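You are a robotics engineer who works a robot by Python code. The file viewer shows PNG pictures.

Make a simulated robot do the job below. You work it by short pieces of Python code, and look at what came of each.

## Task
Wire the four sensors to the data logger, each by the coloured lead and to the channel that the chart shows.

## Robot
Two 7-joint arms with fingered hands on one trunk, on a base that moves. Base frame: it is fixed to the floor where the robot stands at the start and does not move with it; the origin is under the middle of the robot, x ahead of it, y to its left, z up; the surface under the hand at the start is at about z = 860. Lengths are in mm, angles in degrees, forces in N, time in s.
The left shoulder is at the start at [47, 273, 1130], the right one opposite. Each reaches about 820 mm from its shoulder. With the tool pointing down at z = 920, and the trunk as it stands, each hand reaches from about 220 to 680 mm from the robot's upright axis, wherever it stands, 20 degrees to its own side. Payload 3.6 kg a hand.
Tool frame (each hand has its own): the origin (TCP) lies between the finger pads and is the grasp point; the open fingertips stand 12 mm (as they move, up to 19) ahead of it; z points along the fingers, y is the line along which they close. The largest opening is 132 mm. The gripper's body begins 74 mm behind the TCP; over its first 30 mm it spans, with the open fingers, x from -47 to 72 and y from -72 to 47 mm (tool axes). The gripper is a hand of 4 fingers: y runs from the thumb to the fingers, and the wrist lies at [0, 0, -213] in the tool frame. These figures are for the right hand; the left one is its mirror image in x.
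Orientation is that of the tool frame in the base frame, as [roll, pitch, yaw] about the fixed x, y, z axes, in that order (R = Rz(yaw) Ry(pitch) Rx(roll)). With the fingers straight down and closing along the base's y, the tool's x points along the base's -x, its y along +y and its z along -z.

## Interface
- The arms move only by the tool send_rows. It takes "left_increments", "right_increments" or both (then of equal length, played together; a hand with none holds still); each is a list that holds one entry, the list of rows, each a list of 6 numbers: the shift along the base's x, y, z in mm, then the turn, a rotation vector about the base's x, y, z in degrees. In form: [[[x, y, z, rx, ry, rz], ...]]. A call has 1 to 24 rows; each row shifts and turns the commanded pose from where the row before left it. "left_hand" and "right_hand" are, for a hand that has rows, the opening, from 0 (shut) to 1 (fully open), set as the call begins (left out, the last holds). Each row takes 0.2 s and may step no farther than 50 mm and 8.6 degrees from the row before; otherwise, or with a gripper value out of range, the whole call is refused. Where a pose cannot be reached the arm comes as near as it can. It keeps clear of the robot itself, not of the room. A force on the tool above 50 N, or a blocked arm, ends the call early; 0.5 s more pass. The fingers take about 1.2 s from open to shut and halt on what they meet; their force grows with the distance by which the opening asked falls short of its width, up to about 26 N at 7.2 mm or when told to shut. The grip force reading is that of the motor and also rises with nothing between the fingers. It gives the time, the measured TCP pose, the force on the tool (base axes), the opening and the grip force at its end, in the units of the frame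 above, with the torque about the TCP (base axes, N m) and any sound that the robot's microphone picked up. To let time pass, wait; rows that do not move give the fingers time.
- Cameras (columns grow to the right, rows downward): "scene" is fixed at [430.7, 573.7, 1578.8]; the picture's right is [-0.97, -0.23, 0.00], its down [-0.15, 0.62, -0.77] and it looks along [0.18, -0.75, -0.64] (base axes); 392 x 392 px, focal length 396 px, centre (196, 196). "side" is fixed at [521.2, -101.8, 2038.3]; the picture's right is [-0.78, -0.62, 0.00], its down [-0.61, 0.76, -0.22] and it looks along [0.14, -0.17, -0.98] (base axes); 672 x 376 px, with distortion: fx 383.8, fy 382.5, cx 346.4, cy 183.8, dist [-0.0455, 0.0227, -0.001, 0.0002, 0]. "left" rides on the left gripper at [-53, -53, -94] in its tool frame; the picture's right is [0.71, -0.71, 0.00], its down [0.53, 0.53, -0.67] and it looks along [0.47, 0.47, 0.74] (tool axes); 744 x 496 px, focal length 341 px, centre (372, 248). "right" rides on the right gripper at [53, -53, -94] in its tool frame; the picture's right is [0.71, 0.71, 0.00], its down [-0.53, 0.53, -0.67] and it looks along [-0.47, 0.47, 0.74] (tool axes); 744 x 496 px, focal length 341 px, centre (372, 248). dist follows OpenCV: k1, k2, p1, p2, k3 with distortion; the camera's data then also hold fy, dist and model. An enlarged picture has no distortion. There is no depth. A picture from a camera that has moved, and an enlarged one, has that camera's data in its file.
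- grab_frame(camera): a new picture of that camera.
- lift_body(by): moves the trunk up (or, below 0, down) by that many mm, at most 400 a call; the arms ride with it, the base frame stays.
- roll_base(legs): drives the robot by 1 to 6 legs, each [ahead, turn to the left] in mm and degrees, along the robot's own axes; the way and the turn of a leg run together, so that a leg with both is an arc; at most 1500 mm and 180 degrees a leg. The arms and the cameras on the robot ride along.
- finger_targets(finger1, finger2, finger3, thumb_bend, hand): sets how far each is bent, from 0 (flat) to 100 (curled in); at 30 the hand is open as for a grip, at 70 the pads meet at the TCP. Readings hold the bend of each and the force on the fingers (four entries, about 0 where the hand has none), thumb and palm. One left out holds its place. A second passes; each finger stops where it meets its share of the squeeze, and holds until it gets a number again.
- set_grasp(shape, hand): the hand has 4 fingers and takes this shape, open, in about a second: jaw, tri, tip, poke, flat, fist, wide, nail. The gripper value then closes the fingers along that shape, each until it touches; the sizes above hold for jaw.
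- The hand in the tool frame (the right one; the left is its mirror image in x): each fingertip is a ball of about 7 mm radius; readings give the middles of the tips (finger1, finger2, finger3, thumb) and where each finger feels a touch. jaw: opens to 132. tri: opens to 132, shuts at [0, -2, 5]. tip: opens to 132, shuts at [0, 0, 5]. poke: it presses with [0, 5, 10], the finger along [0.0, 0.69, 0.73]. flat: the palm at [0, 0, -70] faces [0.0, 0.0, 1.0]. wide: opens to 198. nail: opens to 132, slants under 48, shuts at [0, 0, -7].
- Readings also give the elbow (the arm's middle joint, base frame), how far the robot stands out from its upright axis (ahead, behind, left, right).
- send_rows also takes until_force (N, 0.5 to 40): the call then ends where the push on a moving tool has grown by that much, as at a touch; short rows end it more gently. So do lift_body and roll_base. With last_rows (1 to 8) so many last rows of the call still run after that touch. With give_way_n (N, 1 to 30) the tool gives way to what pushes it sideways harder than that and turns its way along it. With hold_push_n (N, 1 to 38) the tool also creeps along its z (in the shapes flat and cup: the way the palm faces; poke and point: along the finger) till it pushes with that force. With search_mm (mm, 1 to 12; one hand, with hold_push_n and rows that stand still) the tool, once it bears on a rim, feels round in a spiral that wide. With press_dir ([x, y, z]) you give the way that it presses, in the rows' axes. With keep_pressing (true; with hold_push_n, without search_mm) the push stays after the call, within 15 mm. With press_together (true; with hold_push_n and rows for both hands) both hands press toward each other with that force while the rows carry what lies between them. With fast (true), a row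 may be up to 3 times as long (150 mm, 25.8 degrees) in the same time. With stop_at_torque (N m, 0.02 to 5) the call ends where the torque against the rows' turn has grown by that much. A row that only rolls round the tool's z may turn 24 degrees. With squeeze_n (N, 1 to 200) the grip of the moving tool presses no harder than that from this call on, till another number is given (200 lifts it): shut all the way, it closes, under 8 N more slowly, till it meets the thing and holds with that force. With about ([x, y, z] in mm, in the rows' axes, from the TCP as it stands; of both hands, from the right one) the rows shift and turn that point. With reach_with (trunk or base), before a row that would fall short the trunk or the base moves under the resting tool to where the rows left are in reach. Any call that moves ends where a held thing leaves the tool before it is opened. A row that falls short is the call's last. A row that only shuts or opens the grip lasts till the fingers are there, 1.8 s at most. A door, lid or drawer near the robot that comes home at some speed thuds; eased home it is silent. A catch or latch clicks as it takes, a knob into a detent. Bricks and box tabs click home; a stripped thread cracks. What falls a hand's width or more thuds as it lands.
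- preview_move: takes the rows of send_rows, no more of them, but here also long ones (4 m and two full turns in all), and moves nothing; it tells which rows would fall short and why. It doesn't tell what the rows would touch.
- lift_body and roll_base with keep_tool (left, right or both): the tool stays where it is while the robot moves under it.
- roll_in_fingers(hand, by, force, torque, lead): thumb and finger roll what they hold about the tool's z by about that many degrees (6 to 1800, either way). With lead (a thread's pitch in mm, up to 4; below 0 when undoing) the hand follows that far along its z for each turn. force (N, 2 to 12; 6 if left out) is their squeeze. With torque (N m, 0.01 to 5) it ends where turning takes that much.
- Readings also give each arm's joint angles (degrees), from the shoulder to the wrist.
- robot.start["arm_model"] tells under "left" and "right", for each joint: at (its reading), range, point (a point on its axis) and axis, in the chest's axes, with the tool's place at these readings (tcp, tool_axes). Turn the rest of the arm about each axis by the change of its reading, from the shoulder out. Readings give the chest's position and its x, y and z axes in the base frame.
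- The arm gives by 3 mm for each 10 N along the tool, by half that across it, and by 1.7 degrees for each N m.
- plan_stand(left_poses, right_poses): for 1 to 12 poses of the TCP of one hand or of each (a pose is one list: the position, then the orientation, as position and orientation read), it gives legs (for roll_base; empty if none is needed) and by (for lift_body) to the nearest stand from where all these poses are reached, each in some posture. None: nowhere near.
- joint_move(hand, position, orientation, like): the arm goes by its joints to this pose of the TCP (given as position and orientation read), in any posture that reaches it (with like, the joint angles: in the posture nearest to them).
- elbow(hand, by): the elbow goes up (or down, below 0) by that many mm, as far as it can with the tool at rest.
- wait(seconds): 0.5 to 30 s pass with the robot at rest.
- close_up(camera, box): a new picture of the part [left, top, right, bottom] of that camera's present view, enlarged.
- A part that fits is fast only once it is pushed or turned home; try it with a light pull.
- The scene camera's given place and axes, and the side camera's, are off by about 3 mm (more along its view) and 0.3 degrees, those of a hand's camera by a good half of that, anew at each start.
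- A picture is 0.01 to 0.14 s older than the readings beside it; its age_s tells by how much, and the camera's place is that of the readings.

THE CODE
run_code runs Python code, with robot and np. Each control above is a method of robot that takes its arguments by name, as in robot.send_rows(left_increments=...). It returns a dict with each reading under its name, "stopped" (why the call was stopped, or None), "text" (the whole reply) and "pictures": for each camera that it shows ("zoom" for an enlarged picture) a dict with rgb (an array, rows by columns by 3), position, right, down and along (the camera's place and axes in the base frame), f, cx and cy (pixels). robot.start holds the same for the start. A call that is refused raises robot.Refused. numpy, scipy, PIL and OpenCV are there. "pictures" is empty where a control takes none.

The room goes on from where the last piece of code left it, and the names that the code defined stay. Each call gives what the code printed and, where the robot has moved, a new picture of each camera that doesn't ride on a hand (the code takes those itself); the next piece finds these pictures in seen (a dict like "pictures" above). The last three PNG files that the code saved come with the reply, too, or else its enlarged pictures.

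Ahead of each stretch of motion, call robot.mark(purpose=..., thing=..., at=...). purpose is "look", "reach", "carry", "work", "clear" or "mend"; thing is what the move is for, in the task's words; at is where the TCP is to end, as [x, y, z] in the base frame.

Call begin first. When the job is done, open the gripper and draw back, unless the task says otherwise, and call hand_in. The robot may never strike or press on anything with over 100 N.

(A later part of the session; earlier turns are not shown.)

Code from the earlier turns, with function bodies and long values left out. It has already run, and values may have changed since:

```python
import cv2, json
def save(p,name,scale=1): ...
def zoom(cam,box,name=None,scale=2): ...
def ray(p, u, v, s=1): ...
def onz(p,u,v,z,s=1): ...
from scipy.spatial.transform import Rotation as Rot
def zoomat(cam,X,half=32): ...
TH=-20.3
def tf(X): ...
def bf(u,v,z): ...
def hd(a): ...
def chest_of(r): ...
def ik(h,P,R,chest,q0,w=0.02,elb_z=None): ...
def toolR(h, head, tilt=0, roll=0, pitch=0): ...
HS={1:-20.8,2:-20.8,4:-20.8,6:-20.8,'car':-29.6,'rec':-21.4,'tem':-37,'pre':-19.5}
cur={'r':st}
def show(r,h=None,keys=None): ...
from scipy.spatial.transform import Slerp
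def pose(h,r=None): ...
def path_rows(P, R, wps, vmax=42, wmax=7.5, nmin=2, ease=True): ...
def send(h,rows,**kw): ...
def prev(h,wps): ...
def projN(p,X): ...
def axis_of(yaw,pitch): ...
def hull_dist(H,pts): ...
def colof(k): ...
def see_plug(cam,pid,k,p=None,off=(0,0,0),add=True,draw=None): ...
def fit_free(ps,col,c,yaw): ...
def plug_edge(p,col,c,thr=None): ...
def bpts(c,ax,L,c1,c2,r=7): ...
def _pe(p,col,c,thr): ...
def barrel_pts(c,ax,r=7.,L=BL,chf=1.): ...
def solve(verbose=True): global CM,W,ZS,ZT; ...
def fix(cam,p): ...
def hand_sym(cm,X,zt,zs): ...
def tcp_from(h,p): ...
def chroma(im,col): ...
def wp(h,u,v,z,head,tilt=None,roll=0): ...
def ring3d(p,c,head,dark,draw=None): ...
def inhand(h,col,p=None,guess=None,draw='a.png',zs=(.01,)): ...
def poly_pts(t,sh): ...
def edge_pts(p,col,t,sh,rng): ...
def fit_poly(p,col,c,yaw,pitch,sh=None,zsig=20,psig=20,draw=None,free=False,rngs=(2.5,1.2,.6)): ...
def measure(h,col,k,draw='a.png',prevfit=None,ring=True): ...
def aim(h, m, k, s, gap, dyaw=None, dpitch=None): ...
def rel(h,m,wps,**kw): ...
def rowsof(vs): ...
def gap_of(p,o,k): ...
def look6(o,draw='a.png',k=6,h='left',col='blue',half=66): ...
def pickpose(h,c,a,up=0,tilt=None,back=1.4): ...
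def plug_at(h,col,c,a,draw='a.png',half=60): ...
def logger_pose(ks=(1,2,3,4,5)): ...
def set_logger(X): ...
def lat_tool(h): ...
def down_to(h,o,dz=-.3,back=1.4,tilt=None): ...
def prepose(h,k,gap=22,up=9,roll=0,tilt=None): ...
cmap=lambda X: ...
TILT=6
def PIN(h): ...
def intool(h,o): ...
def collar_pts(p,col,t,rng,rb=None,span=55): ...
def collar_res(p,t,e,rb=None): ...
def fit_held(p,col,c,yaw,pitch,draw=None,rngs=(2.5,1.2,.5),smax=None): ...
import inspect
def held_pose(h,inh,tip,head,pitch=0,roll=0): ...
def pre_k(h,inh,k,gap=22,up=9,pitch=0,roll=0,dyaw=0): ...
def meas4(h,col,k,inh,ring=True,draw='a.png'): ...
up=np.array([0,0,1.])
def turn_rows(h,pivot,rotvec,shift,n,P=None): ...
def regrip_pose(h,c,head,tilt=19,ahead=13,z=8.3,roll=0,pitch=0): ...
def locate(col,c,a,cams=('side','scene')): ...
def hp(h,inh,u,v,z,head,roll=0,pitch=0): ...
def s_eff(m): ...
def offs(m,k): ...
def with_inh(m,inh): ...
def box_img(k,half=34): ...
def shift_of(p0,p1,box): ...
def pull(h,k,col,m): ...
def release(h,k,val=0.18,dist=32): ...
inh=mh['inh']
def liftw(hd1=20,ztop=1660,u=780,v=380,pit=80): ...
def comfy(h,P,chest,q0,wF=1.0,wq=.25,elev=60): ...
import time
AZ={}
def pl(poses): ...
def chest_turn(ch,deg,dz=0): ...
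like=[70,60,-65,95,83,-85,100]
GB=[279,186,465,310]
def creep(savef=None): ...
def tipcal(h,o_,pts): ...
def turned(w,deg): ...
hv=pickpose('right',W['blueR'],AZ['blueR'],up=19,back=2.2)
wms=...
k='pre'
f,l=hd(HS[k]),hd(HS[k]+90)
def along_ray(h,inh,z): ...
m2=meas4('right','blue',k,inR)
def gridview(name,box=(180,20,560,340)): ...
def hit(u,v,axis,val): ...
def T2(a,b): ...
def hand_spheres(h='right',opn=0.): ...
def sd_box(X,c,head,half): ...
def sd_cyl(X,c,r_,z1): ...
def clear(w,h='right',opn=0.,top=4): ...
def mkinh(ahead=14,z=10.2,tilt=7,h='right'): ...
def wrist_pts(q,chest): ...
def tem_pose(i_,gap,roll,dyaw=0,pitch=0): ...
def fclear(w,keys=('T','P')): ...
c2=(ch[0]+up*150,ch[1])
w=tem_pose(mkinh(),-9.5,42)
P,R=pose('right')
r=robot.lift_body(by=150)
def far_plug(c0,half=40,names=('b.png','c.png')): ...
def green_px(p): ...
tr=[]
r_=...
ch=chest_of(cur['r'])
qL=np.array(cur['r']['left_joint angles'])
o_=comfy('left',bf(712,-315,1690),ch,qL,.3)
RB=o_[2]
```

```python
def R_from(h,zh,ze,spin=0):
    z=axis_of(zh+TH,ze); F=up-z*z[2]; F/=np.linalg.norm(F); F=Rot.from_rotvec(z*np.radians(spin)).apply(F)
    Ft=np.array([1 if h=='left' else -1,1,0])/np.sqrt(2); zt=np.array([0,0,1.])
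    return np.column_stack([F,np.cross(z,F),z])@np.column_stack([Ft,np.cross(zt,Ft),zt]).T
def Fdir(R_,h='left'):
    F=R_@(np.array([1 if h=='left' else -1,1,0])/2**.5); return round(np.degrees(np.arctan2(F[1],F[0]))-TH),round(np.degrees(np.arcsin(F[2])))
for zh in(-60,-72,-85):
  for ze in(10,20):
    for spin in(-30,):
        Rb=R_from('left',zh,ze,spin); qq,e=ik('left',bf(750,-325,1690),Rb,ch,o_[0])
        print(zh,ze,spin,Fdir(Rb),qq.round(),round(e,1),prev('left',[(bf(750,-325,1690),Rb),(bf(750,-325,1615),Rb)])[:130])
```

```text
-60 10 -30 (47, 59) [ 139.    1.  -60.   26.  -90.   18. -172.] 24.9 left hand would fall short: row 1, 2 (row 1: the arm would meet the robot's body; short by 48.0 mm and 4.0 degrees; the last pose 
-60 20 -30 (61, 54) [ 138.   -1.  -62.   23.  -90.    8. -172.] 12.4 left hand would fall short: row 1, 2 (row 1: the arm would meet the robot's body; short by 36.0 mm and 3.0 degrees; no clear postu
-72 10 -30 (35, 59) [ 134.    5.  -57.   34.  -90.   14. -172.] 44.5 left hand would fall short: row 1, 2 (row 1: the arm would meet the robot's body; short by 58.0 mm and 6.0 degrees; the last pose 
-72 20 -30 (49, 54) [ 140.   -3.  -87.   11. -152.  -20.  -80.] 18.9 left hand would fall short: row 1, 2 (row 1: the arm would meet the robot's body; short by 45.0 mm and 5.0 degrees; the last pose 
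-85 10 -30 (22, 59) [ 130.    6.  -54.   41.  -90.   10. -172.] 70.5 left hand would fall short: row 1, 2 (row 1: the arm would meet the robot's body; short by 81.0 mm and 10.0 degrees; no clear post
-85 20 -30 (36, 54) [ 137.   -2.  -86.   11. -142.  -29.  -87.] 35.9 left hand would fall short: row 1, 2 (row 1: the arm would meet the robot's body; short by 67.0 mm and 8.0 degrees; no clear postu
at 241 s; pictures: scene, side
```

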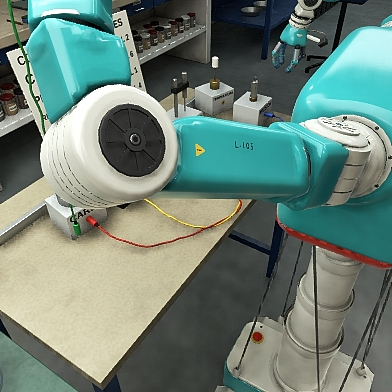

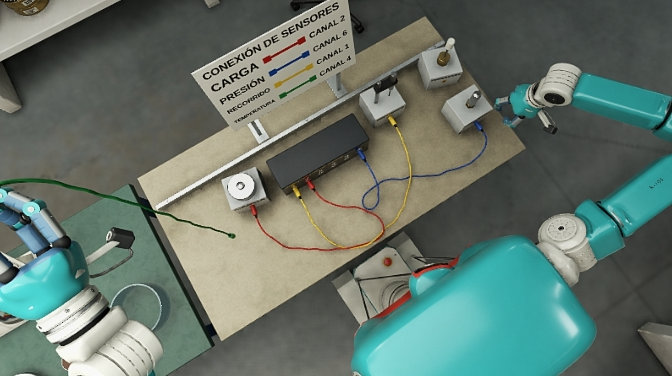

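```python
def shaped_rows(P0,R0,P1,R1,n=24,nr=8):
    v=np.convolve(np.ones(n-nr+1),np.ones(nr)); s=np.concatenate([[0],np.cumsum(v)])/v.sum()
    rv=np.degrees(Rot.from_matrix(R1@R0.T).as_rotvec())
    return [[float(x) for x in [*((P1-P0)*(s[i+1]-s[i])),*(rv*(s[i+1]-s[i]))]] for i in range(len(v))]
P,R=pose('left')
for v_ in(-310,-300,-290):
    o_=comfy('left',bf(715,v_,1650),ch,qL,.1); RB=o_[2]
    rows=shaped_rows(P,R,bf(715,v_,1685),RB,n=23,nr=8)
    t=robot.preview_move(left_increments=[rows+[[0,0,-70,0,0,0]]])['text'].split('\n')[0]
    print(v_,o_[0].round(),Fdir(RB),o_[4],len(rows),np.abs(rows).max(0).round(1),t[:200])
```

```text
-310 [ 127.    6.  -48.   53. -139.   27. -132.] (55, 52) (-57, 16) 23 [17.1 38.2  0.3  0.7  0.1  3.6] every row is in reach
-300 [ 126.    8.  -48.   56. -139.   28. -132.] (55, 52) (-56, 16) 23 [16.9 37.6  0.3  0.7  0.1  3.5] every row is in reach
-290 [ 125.   10.  -48.   59. -139.   29. -132.] (55, 53) (-56, 16) 23 [16.7 37.   0.3  0.7  0.1  3.5] every row is in reach
at 245 s; pictures: scene, side
```

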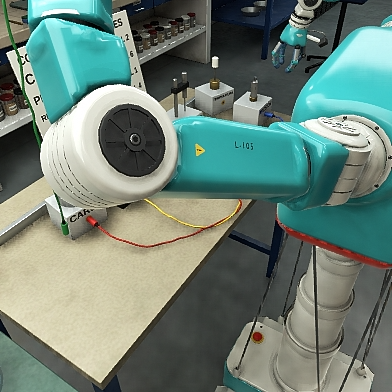

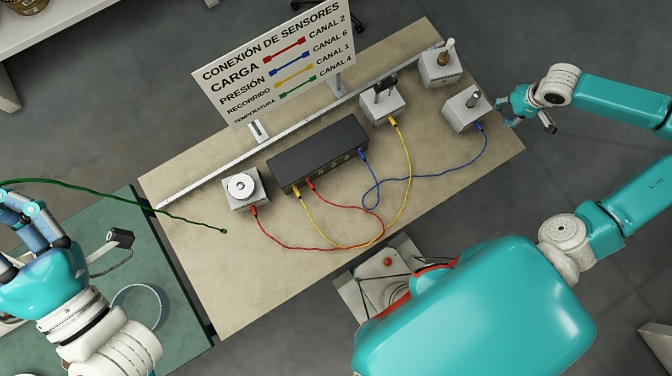

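```python
o_=comfy('left',bf(726,-305,1650),ch,qL,.1); RB=o_[2]
rows=shaped_rows(P,R,bf(726,-305,1690),RB,n=23,nr=8)
t=robot.preview_move(left_increments=[rows+[[0,0,-75,0,0,0]]])['text'].split('\n')[0]; print(t[:200])
if 'every row' in t:
    r=send('left',rows); show(r,'left',['position','contact_force','finger forces','joint angles'])
    tr=[]
    for i in range(12):
        p=fix('side',zoom('side',[375,115,485,190])); u,v,d=green_px(p); tr.append([*tf(onz(p,u,v,945))[:2].round(),d])
    print(np.array(tr).T); save(p,'b.png',1.5); save(zoom('scene',[150,60,290,200]),'c.png',2)
```

```text
every row is in reach
t 251.3 stopped None
  > left_touch: [[-6.1, -1.9, 7.6], [2.6, 13.0, 9.6], [11.6, 2.5, 9.6], [-2.1, -5.2, 6.8]]
  > left joints allow a turn about the tool's z of: [0.0, 0.0]
   position [576.7, -535.9, 1689.7]
   contact_force [0.4, 1.1, -0.1]
   finger forces [6.3, 13.0, 12.7, 0.1, 6.9, 0.0]
   joint angles [147.7, 9.0, -92.2, 37.0, -87.5, 6.7, -135.6]
[[ 709.    896.    896.    896.    896.    896.    763.    896.    896.    896.    896.    763.  ]
 [-436.   -193.   -193.   -193.   -193.   -193.   -398.   -193.   -193.   -193.   -193.   -398.  ]
 [   0.07    0.      0.      0.      0.      0.      0.07    0.      0.      0.      0.      0.07]]
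at 254 s; pictures: scene, side, b.png, c.png
```

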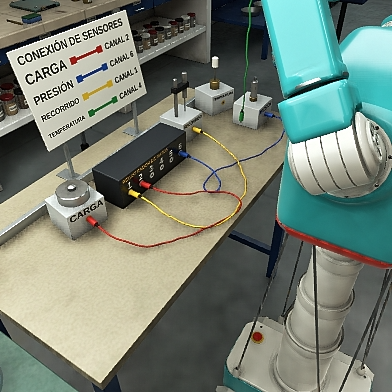

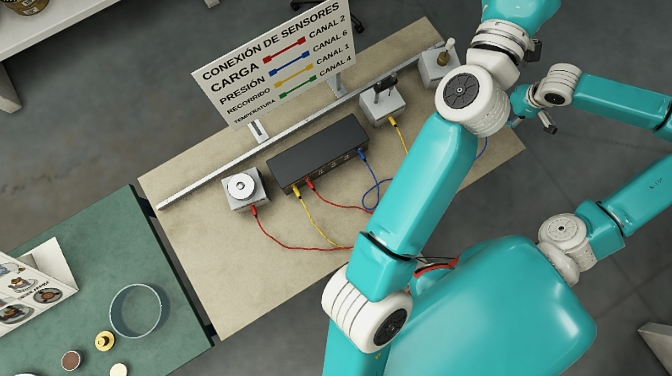

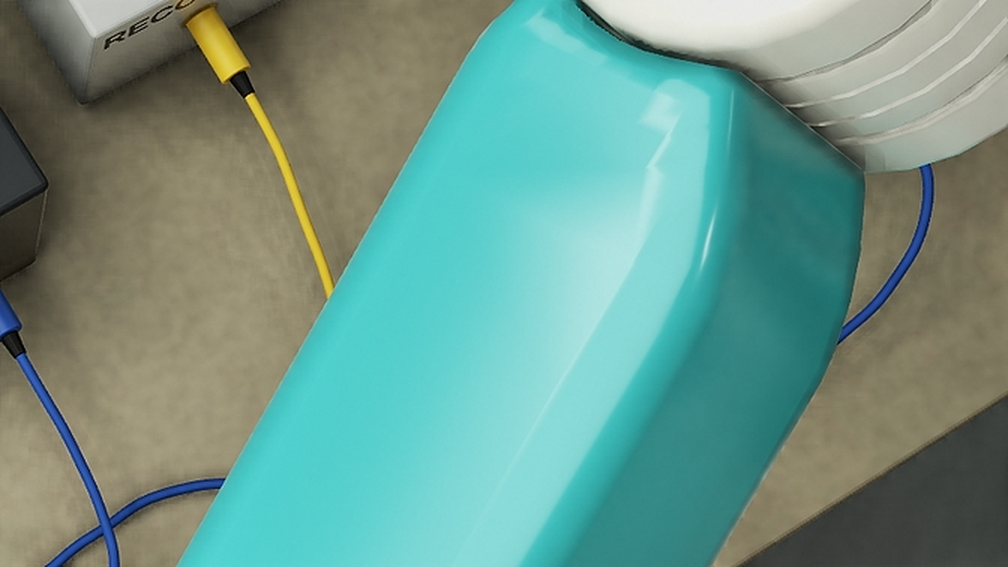

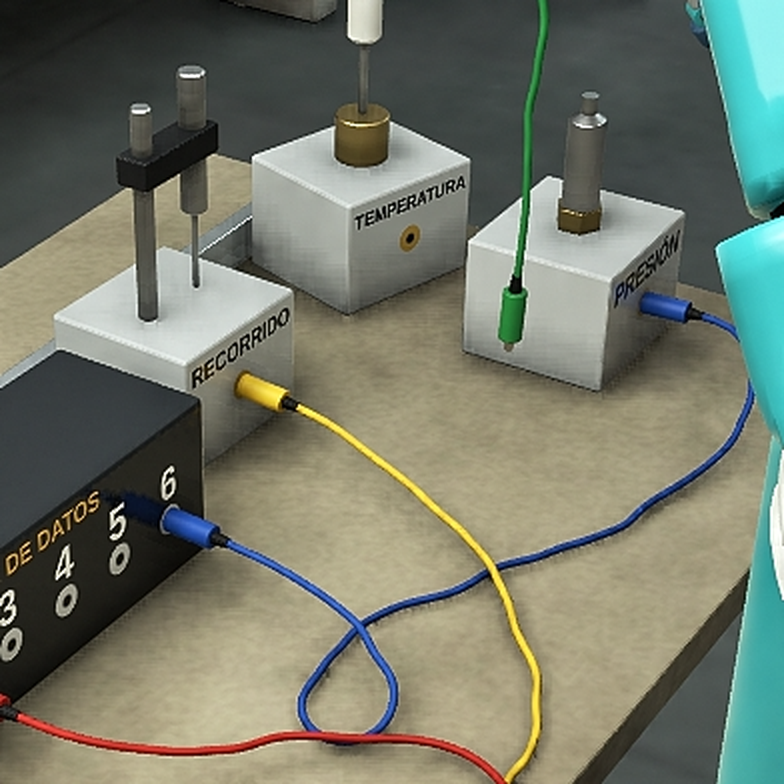

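```python
save(zoom('left',GB),'a.png')
zs=[]
for i in range(6):
    p=fix('scene',zoom('scene',[215,90,265,140])); u,v,d=green_px(p); o0,dd=ray(p,u,v,1); a,b=tf(o0),tf(o0+dd)-tf(o0); zs.append((a+b*(-331-a[1])/b[1]).round())
print(zs); zt=1690-(np.mean([z[2] for z in zs])-25-860); print('touch at',zt)
ch=chest_of(cur['r']); qL=np.array(cur['r']['left_joint angles'])
RE=R_from('left',-42,-15,-35); print(Fdir(RE),ik('left',bf(715,80,1335),RE,ch,[113,50,-70,112,-100,50,-135]))
sl=Slerp([0,1],Rot.from_matrix([RB,RE]))
wps=[(bf(726,-305,zt),RB),(bf(726,-238,zt-14),sl(.1).as_matrix()),(bf(724,-130,zt-70),sl(.4).as_matrix()),(bf(720,-15,zt-180),sl(.75).as_matrix()),(bf(715,80,zt-295),RE)]
P,R=pose('left'); rows=path_rows(P,R,wps,vmax=28,wmax=6); t=robot.preview_move(left_increments=[rows])['text'].split('\n')[0]; print(len(rows),t[:300])
if 'every row' in t and 1595<zt<1650:
    r=send('left',rows); show(r,'left',['position','contact_force','finger forces','joint angles'])
    time.sleep(.6); gridview('b.png',(300,60,540,260)); save(zoom('scene',[150,60,290,200]),'c.png',2)
```

```text
[array([ 701., -331.,  968.]), array([ 701., -331.,  969.]), array([ 701., -331.,  963.]), array([ 701., -331.,  960.]), array([ 701., -331.,  963.]), array([ 701., -331.,  963.])]
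touch at 1610.6666666666665
(28, 52) (array([  92.09,   80.17,  -62.94,  135.48, -124.44,   35.88, -126.14]), np.float64(0.016459010238945287))
23 every row is in reach
t 259.7 stopped None
  > left_touch: [[-6.7, -2.5, 9.3], [3.4, 13.0, 9.8], [12.2, 2.4, 10.6], [-2.0, -5.5, 6.8]]
  > left joints allow a turn about the tool's z of: [90.0, -360.0]
   position [696.9, -172.8, 1316.1]
   contact_force [0.4, -0.2, 0.8]
   finger forces [7.2, 12.9, 13.8, 0.1, 6.8, 0.0]
   joint angles [108.0, 82.4, -85.9, 137.6, -140.0, 28.5, -109.2]
at 260 s; pictures: scene, side, a.png, b.png, c.png
```

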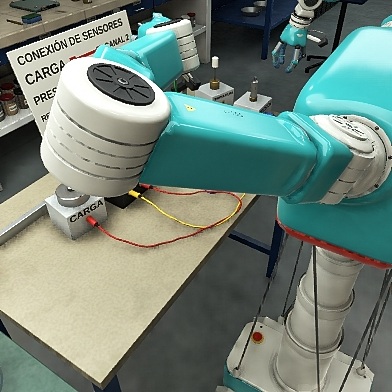

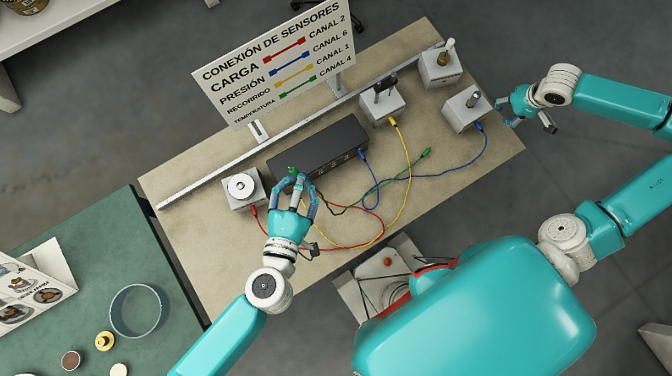

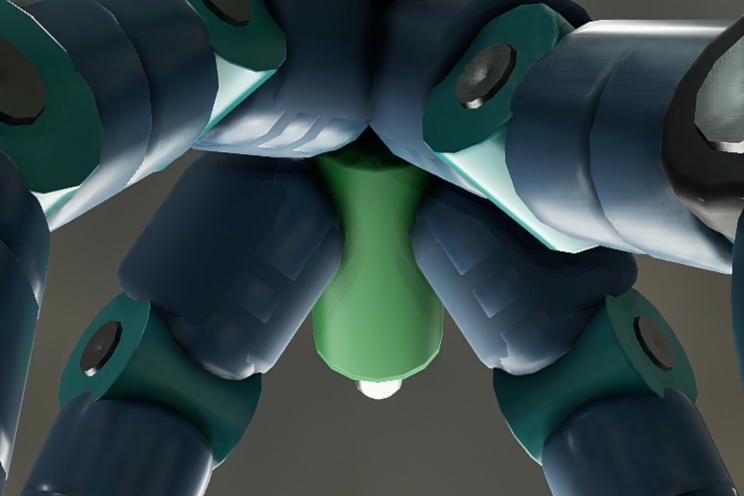

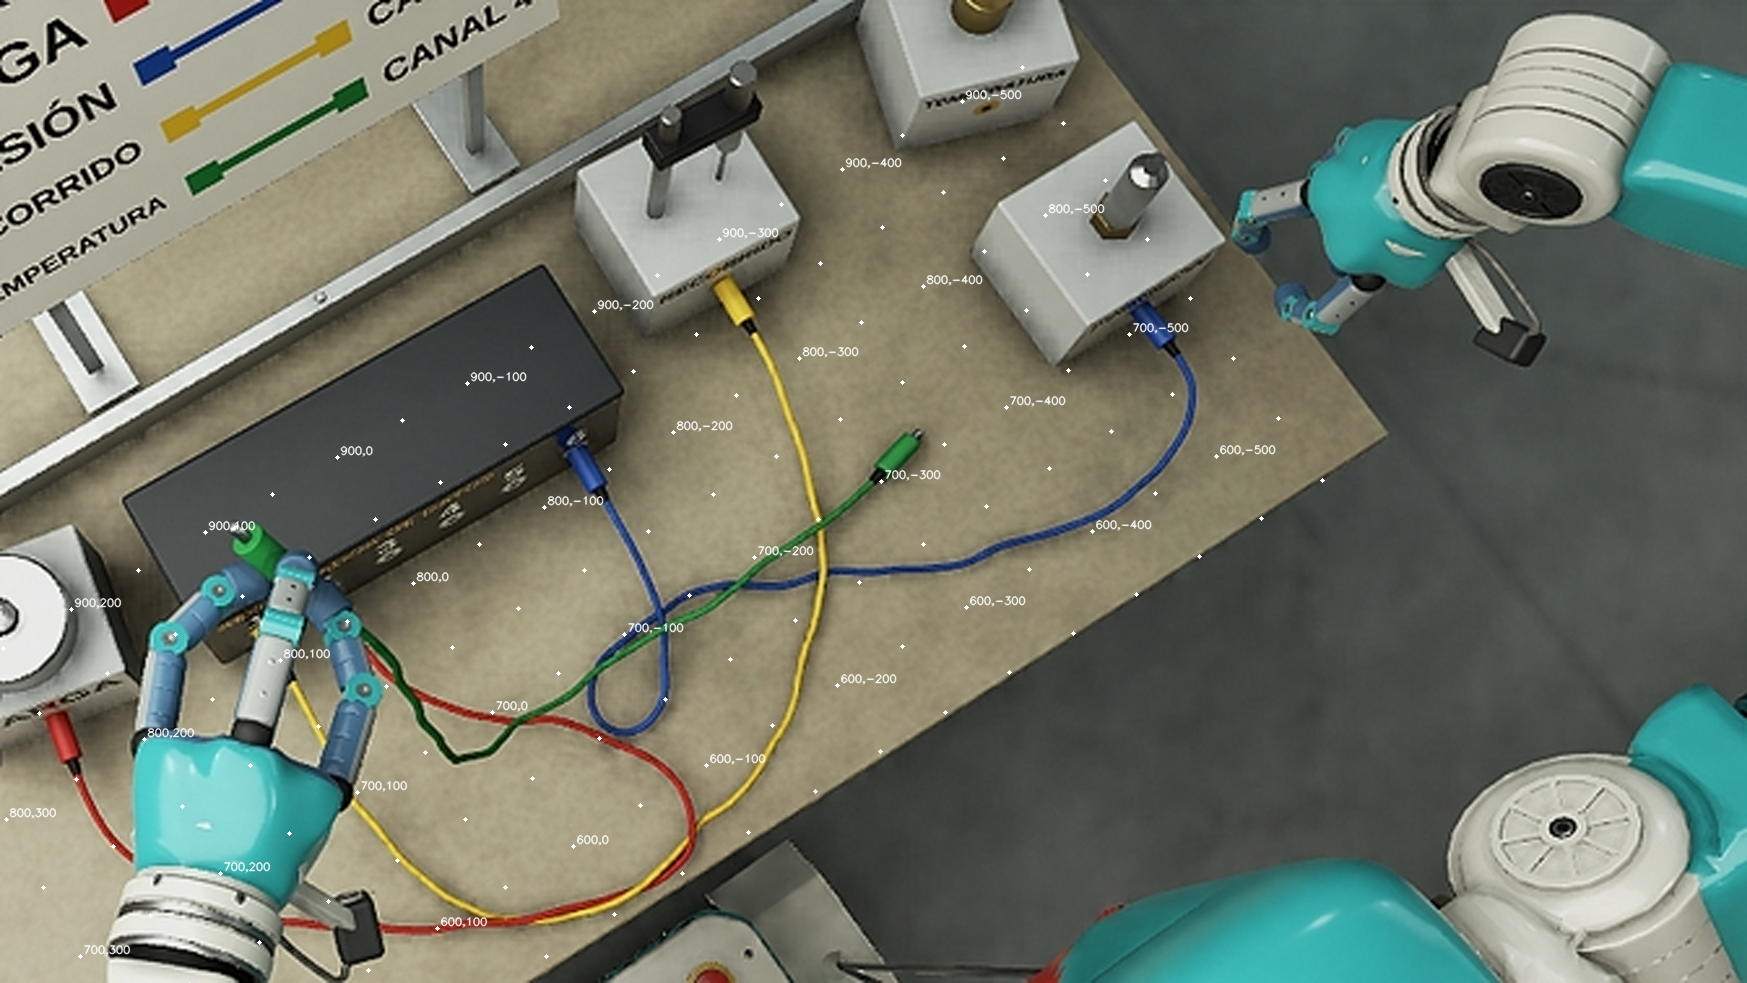

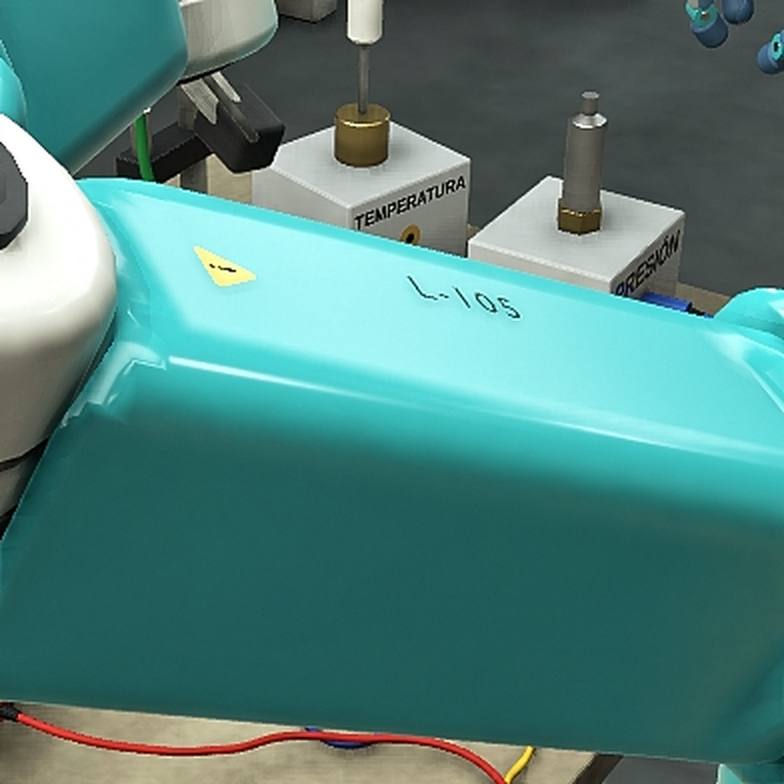

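```python
lo=locate('green',bf(708,-322,866.7),-93,cams=('side',)); W['greenR'],AZ['greenR']=lo[0]; print(tf(W['greenR']))
i0=(np.array([1,1,0])/2**.5*13.6+lat_tool('left')*.7+np.array([0,0,10.8]),np.array([.707,.707,.03]))
mh=meas4('left','green',4,i0,ring=False,draw='b.png')
save(zoomat('side',pose('left')[0],26),'c.png',1.5)
print(cur['r']['left_fingertips'],cur['r']['left_opening'])
hv=pickpose('right',W['greenR'],AZ['greenR'],up=19,back=3.2)
P,R=pose('right'); wms=[(bf(660,-410,1040),toolR('right',TH-30,8)),(hv[0]+bf(-6,-8,0)+up*40,toolR('right',AZ['greenR']+8,TILT)),hv]
print(prev('right',wms)); 
for s in np.linspace(0,1,6):
    w=(P+(wms[0][0]-P)*s,R); print(clear(w,opn=24.5,top=2))
```

```text
side [ 555.1  -544.84  866.7 ] -95.8 len 31.0
[ 709.65 -318.41  866.7 ]
Traceback (most recent call last):
  File "code164", line 3, in <module>
    mh=meas4('left','green',4,i0,ring=False,draw='b.png')
  File "code82", line 11, in meas4
    o=fit_held(pf,col,c,np.degrees(np.arctan2(ax[1],ax[0])),np.degrees(np.arcsin(ax[2])),draw=draw)
  File "code79", line 24, in fit_held
    e2=collar_pts(p,col,t,rng); best=None
  File "code79", line 4, in collar_pts
    rb=rb or RB['r']; ax=axis_of(t[3],t[4]); c=t[:3]-ax*SH['L']/2
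             ~~^^^^^
IndexError: only integers, slices (`:`), ellipsis (`...`), numpy.newaxis (`None`) and integer or boolean arrays are valid indices
at 260 s; pictures: a.png
```

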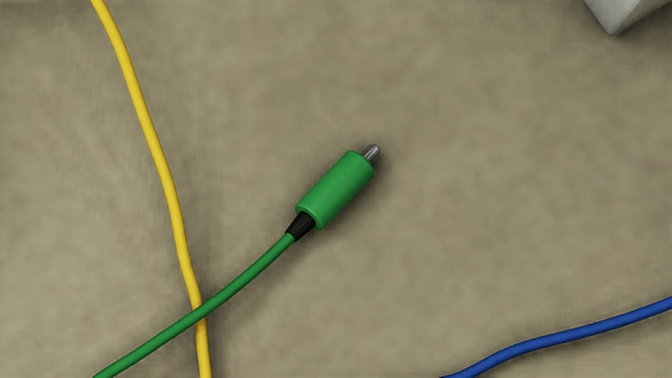

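```python
import linecache
RBm=RB
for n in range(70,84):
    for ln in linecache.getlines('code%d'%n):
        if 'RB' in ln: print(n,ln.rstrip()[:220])
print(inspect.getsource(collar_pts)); 
for rb in(4.0,4.1,4.2,4.3,4.4,4.5):
    RB={'r':rb}; t_=fit_held(m2['pf'],'blue',m2['c'],m2['yaw'],m2['pitch']); print(rb,t_['c'],t_['pitch'],t_['res'],'| was',m2['c'],m2['pitch'])
```

```text
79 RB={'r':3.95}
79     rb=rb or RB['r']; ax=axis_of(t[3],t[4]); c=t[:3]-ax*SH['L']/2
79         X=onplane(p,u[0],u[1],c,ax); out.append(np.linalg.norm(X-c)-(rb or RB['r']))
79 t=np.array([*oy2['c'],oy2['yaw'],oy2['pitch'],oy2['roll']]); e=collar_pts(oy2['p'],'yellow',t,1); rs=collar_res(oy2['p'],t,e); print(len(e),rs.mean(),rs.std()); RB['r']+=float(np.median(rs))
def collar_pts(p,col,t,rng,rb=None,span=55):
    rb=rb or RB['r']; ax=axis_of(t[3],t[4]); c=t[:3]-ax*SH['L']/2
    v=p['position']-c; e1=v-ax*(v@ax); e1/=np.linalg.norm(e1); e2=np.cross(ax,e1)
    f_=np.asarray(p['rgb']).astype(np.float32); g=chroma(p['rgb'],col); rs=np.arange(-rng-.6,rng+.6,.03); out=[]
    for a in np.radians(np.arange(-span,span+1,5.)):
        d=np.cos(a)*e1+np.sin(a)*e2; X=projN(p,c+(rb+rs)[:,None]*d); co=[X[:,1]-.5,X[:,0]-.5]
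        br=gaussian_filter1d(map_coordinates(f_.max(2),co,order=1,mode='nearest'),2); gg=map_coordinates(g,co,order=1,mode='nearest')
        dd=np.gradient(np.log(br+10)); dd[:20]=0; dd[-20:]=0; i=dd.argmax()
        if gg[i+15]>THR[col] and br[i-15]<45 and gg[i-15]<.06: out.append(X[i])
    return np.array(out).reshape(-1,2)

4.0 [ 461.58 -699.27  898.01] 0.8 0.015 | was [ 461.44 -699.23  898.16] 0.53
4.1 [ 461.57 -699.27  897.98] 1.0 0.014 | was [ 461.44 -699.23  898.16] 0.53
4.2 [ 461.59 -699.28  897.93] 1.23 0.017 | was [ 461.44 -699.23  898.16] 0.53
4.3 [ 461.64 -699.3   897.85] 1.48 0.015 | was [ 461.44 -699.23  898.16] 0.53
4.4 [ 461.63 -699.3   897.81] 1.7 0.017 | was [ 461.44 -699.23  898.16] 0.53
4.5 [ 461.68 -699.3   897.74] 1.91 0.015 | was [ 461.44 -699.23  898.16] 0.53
at 260 s; pictures: none, as the robot has not moved
```

```python
RB={'r':3.9}
try: mh=meas4('left','green',4,i0,ring=False,draw='b.png')
except Exception as e: print(e)
save(zoomat('side',pose('left')[0],26),'c.png',1.5); save(zoom('left',GB),'a.png')
print(cur['r']['left_fingertips'],cur['r']['left_opening'])
hv=pickpose('right',W['greenR'],AZ['greenR'],up=19,back=3.2)
P,R=pose('right'); wms=[(bf(660,-410,1040),toolR('right',TH-30,8)),(hv[0]+bf(-6,-8,0)+up*40,toolR('right',AZ['greenR']+8,TILT)),hv]
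print(prev('right',wms))
def along_path(P,R,rows):
    out=[]
    for row in rows: P=P+row[:3]; R=Rot.from_rotvec(np.radians(row[3:])).as_matrix()@R; out.append((P,R))
    return out
rows=path_rows(P,R,wms); print([clear(w,opn=24.5,top=1)[0] for w in along_path(P,R,rows)])
```

```text
plug {'c': array([ 710.37, -178.76, 1325.62]), 'yaw': 3.69, 'pitch': 50.84, 'res': 0.023, 'n': (58, 3)} tip [ 726.19 -177.74 1345.08]
in tool: ahead 16.5 left 1.0 z 12.3 | yaw -0.0 tilt 2.8
[[-8.6, -0.3, 4.2], [-0.3, 15.3, 4.6], [13.7, 0.0, 4.6], [0.0, -7.1, 3.8]] 9.8
every row is in reach
[(80.8, 'Ppost', 'f3'), (77.2, 'Ppost', 'f3'), (76.6, 'Ppost', 'f3'), (78.8, 'Ppost', 'f3'), (85.4, 'Ppost', 'f3'), (82.4, 'P', 'f3'), (81.3, 'P', 'f3'), (85.0, 'P', 'f3'), (63.0, 'table', 'th'), (35.1, 'table', 'f1'), (19.8, 'table', 'th')]
at 260 s; pictures: scene, side, b.png, c.png, a.png
```

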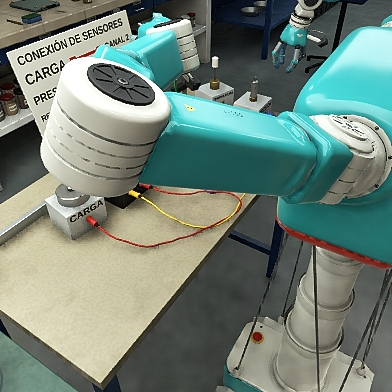

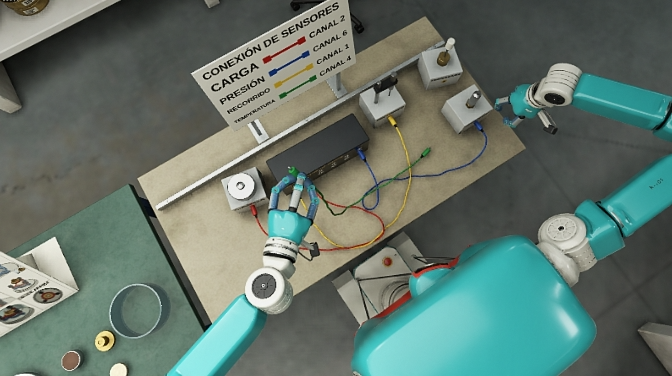

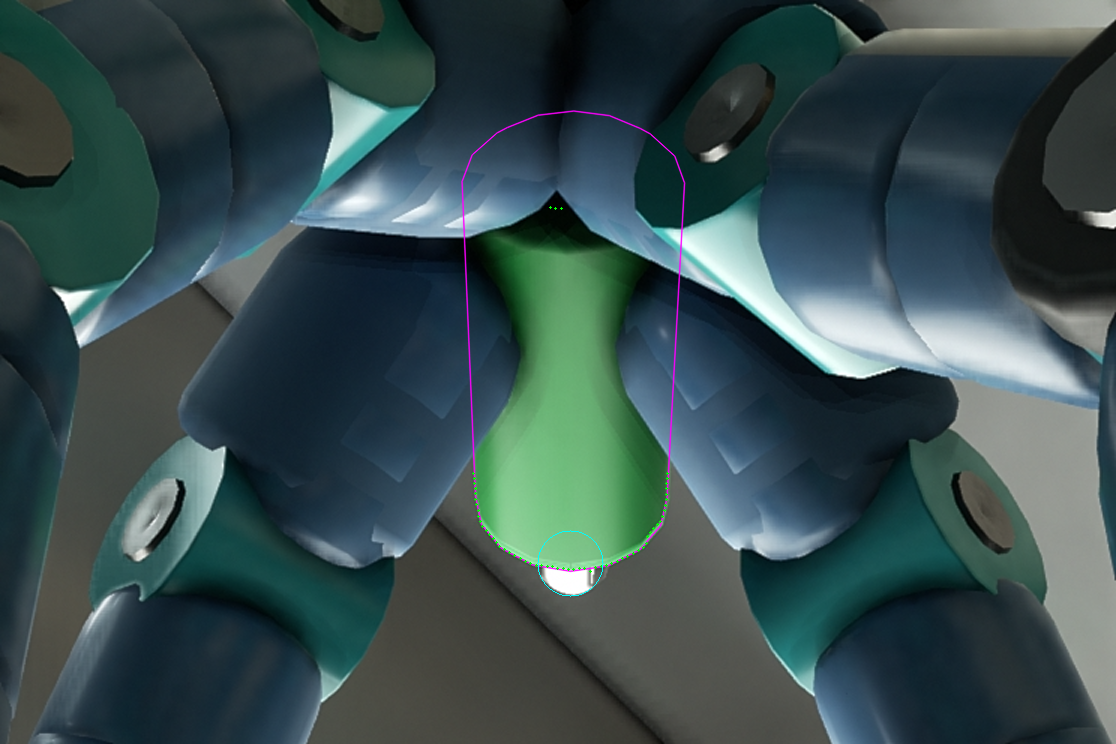

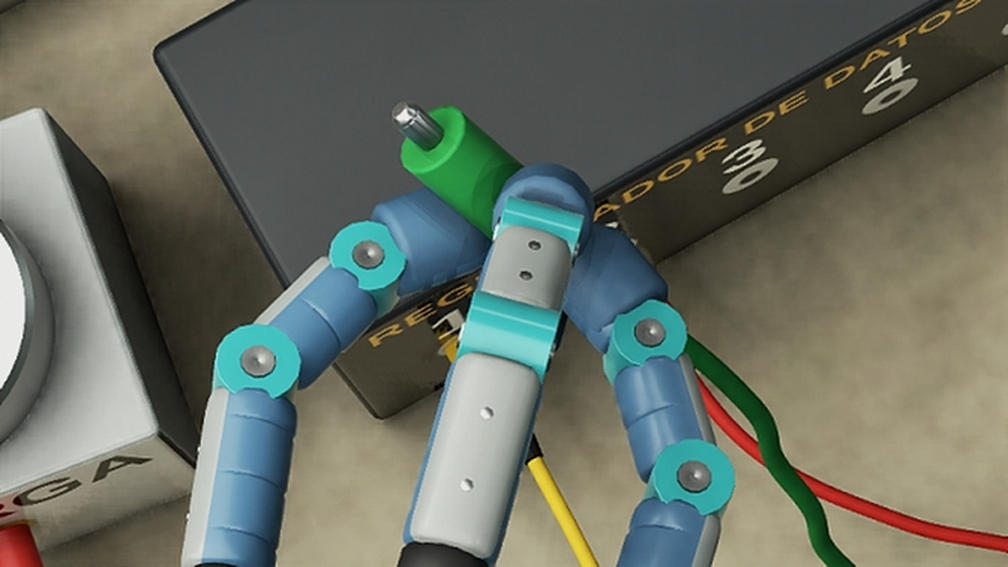

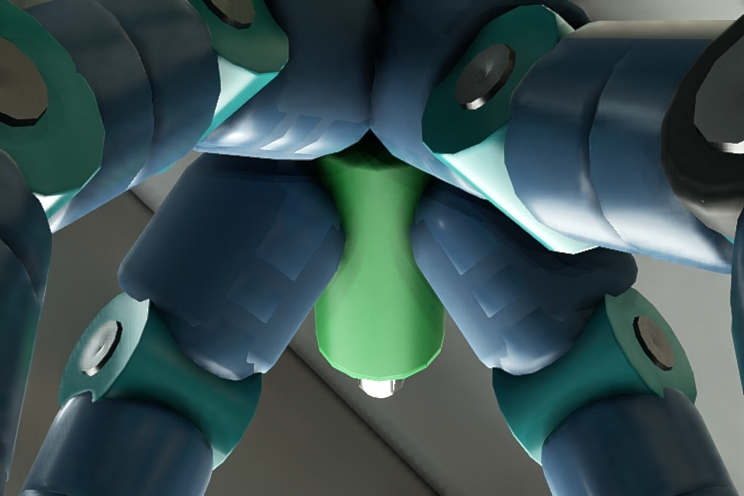

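```python
robot.mark(purpose='reach',thing='green lead, far plug',at=[float(x) for x in pickpose('right',W['greenR'],AZ['greenR'],back=3.2)[0]])
r=send('right',rows); show(r,'right',['position','orientation','contact_force','joint angles'])
p_=fix('right',zoomat('right',W['greenR'],60)); tfree=fit_poly(p_,'green',W['greenR'],AZ['greenR'],0,zsig=1.5,psig=5); print({a:tfree[a] for a in('c','yaw','pitch','res')})
o=plug_at('right','green',W['greenR'],AZ['greenR']); x=intool('right',o)
```

```text
t 262.6 stopped None
  > left_touch: [[-5.7, -3.0, 8.5], [2.8, 12.5, 9.2], [12.1, 3.0, 10.2], [-1.9, -5.2, 6.4]]
  > right joints allow a turn about the tool's z of: [100.0, -270.0]
   position [553.9, -532.1, 894.4]
   orientation [176.2, 4.4, 39.0]
   contact_force [0.8, -0.2, -0.1]
   joint angles [44.2, 53.4, -56.4, 108.8, 61.8, -92.3, 92.7]
{'c': array([ 555.95, -542.52,  865.78]), 'yaw': -95.23, 'pitch': -1.7, 'res': 0.028}
{'c': array([ 555.96, -542.49,  865.82]), 'yaw': -95.21, 'pitch': -1.87, 'res': 0.029, 'n': 198} moved [ 0.86  2.35 -0.88]
in tool: ahead 7.9 left 3.1 z 30.0 | yaw 0.8 tilt 7.7
at 263 s; pictures: scene, side, a.png
```

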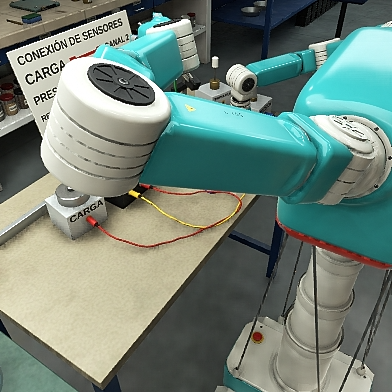

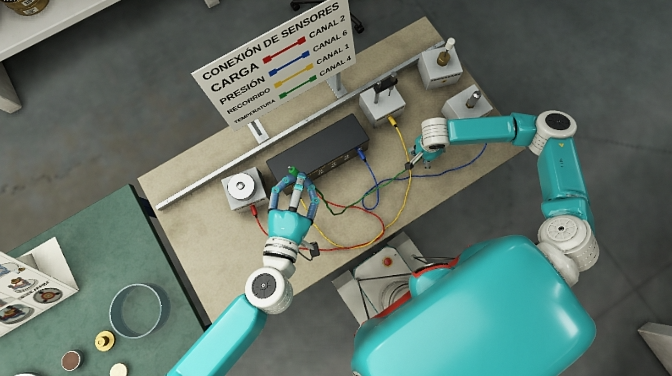

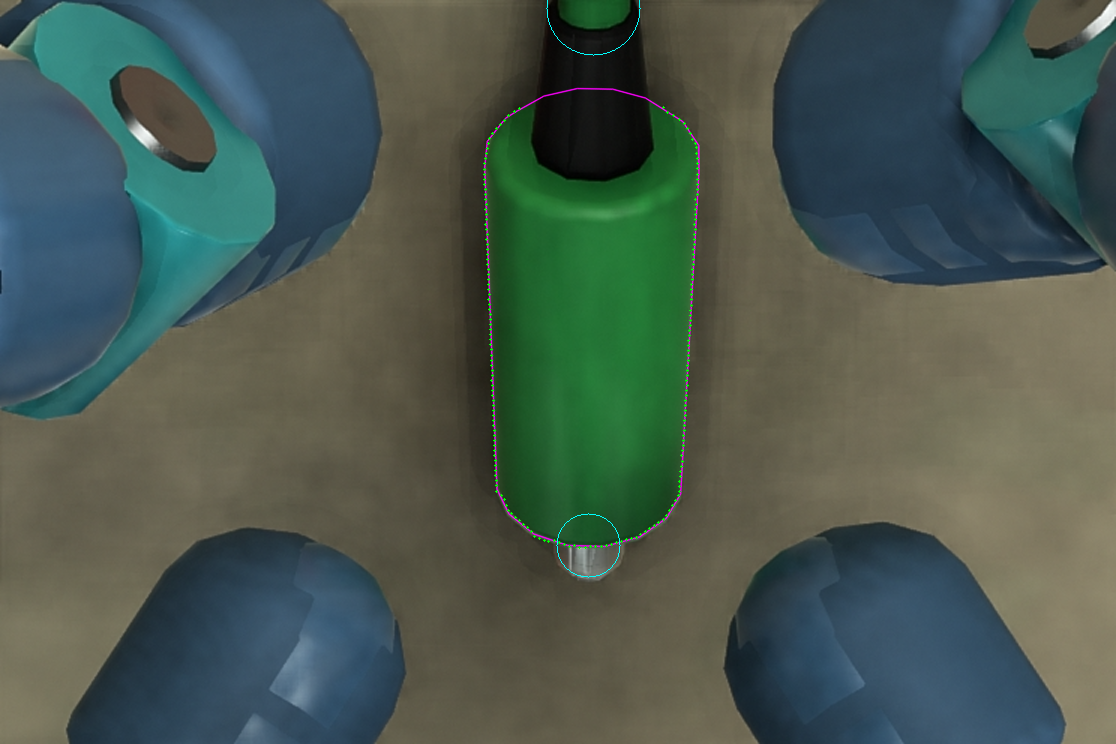

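```python
r=down_to('right',o,dz=.4,back=2.9); show(r,'right',['position','orientation','contact_force','finger forces'])
o2=plug_at('right','green',o['c'],o['yaw']); x=intool('right',o2)
```

```text
to [ 556.06 -526.58  874.41]
t 263.7 stopped None
  > left_touch: [[-5.7, -3.6, 8.6], [2.8, 13.2, 10.0], [12.1, 3.6, 9.7], [-1.8, -5.6, 7.0]]
  > right_touch: [[24.3, -3.7, 13.3], -, -, [3.1, -26.4, 12.8]]
  > right joints allow a turn about the tool's z of: [100.0, -270.0]
   position [557.4, -523.9, 875.0]
   orientation [175.6, 3.9, 39.7]
   contact_force [-2.1, 1.0, 5.3]
   finger forces [0.5, 0.1, 0.0, 0.0, 4.0, 0.1]
{'c': array([ 555.78, -541.75,  865.5 ]), 'yaw': -95.12, 'pitch': -1.76, 'res': 0.033, 'n': 188} moved [-0.19  0.74 -0.33]
in tool: ahead 15.9 left 0.4 z 11.2 | yaw 0.0 tilt 7.5
at 264 s; pictures: scene, side, a.png
```

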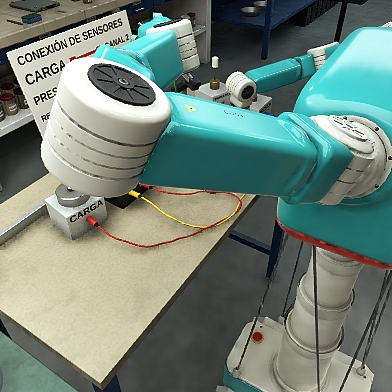

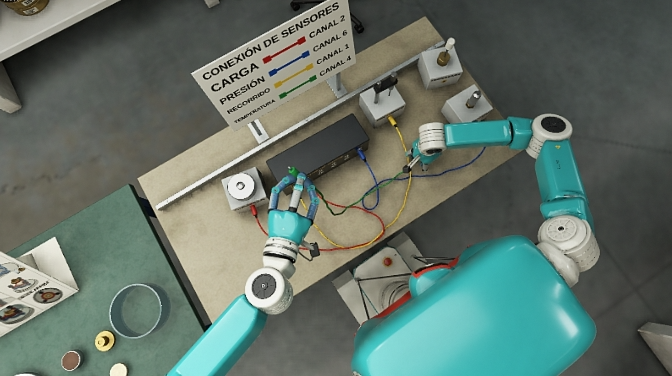

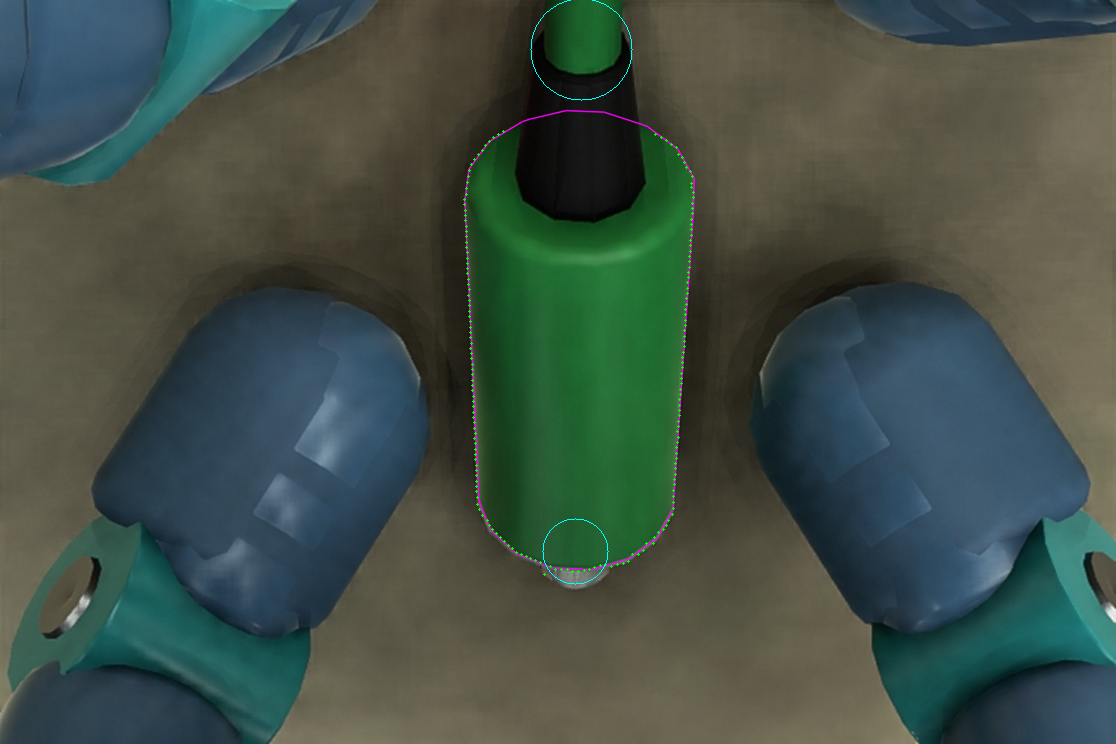

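```python
r=send('right',rowsof([up*.9-hd(o2['yaw']+90)*.3]+[[0,0,0]]*5),right_hand=0,squeeze_n=12); show(r,'right',['position','contact_force','grasp_force','finger forces','fingertips'])
mg=meas4('right','green','tem',x,ring=False); inR=mg['inh']
inL=along_ray('left',mh['inh'],11.9); print(inL)
wL=[hp('left',inL,735,40,1130,15,pitch=25),hp('left',inL,765,-25,975,3,pitch=6),pre_k('left',inL,4,24,9,pitch=3)]
print(prev('left',wL+[pre_k('left',inL,4,-18,0,pitch=3),regrip_pose('left',W[4]-hd(HS[4])*8,HS[4])]))
print(tf(W[4]),HS[4])
P,R=pose('left'); rows=path_rows(P,R,wL,vmax=36,wmax=7); print(len(rows),robot.preview_move(left_increments=[rows])['text'][:200])
```

```text
t 265.4 stopped None
  > left_mean force: [-0.12, 0.06, -0.17]
  > left_touch: [[-5.6, -3.4, 8.8], [2.6, 12.8, 10.5], [11.9, 2.7, 9.7], [-1.9, -4.7, 7.4]]
  > right_mean force: [0.06, -0.01, 1.27]
  > right_touch: [[7.8, -3.2, 6.0], [-2.9, 12.1, 5.8], [-11.7, 3.0, 5.4], [2.6, -5.4, 5.5]]
  > right joints allow a turn about the tool's z of: [100.0, -270.0]
   position [557.5, -524.9, 874.1]
   contact_force [0.1, 0.8, 0.4]
   grasp_force 12.1
   finger forces [6.9, 12.0, 10.4, 0.0, 8.1, 0.0]
   fingertips [[10.2, 1.1, 4.5], [-0.5, 14.0, 4.9], [-14.9, -0.7, 4.0], [1.3, -8.8, 4.5]]
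plug {'c': array([ 557.2 , -542.11,  866.84]), 'yaw': -96.07, 'pitch': -2.59, 'res': 0.034, 'n': (63, 23)} tip [ 554.55 -567.04  865.7 ]
in tool: ahead 15.0 left 1.1 z 9.7 | yaw -1.0 tilt 8.4
(array([12.1 , 10.75, 11.9 ]), array([0.71, 0.71, 0.05]))
every row is in reach
[815.01 -39.29 899.53] -20.584384115262935
16 every row is in reach
left fingertips at the last pose, as now bent (base frame): [[680.0, -301.0, 913.0], [695.0, -311.0, 913.0], [701.0, -291.0, 913.0], [686.0, -291.0, 913.0]]
at 265 s; pictures: scene, side, a.png
```

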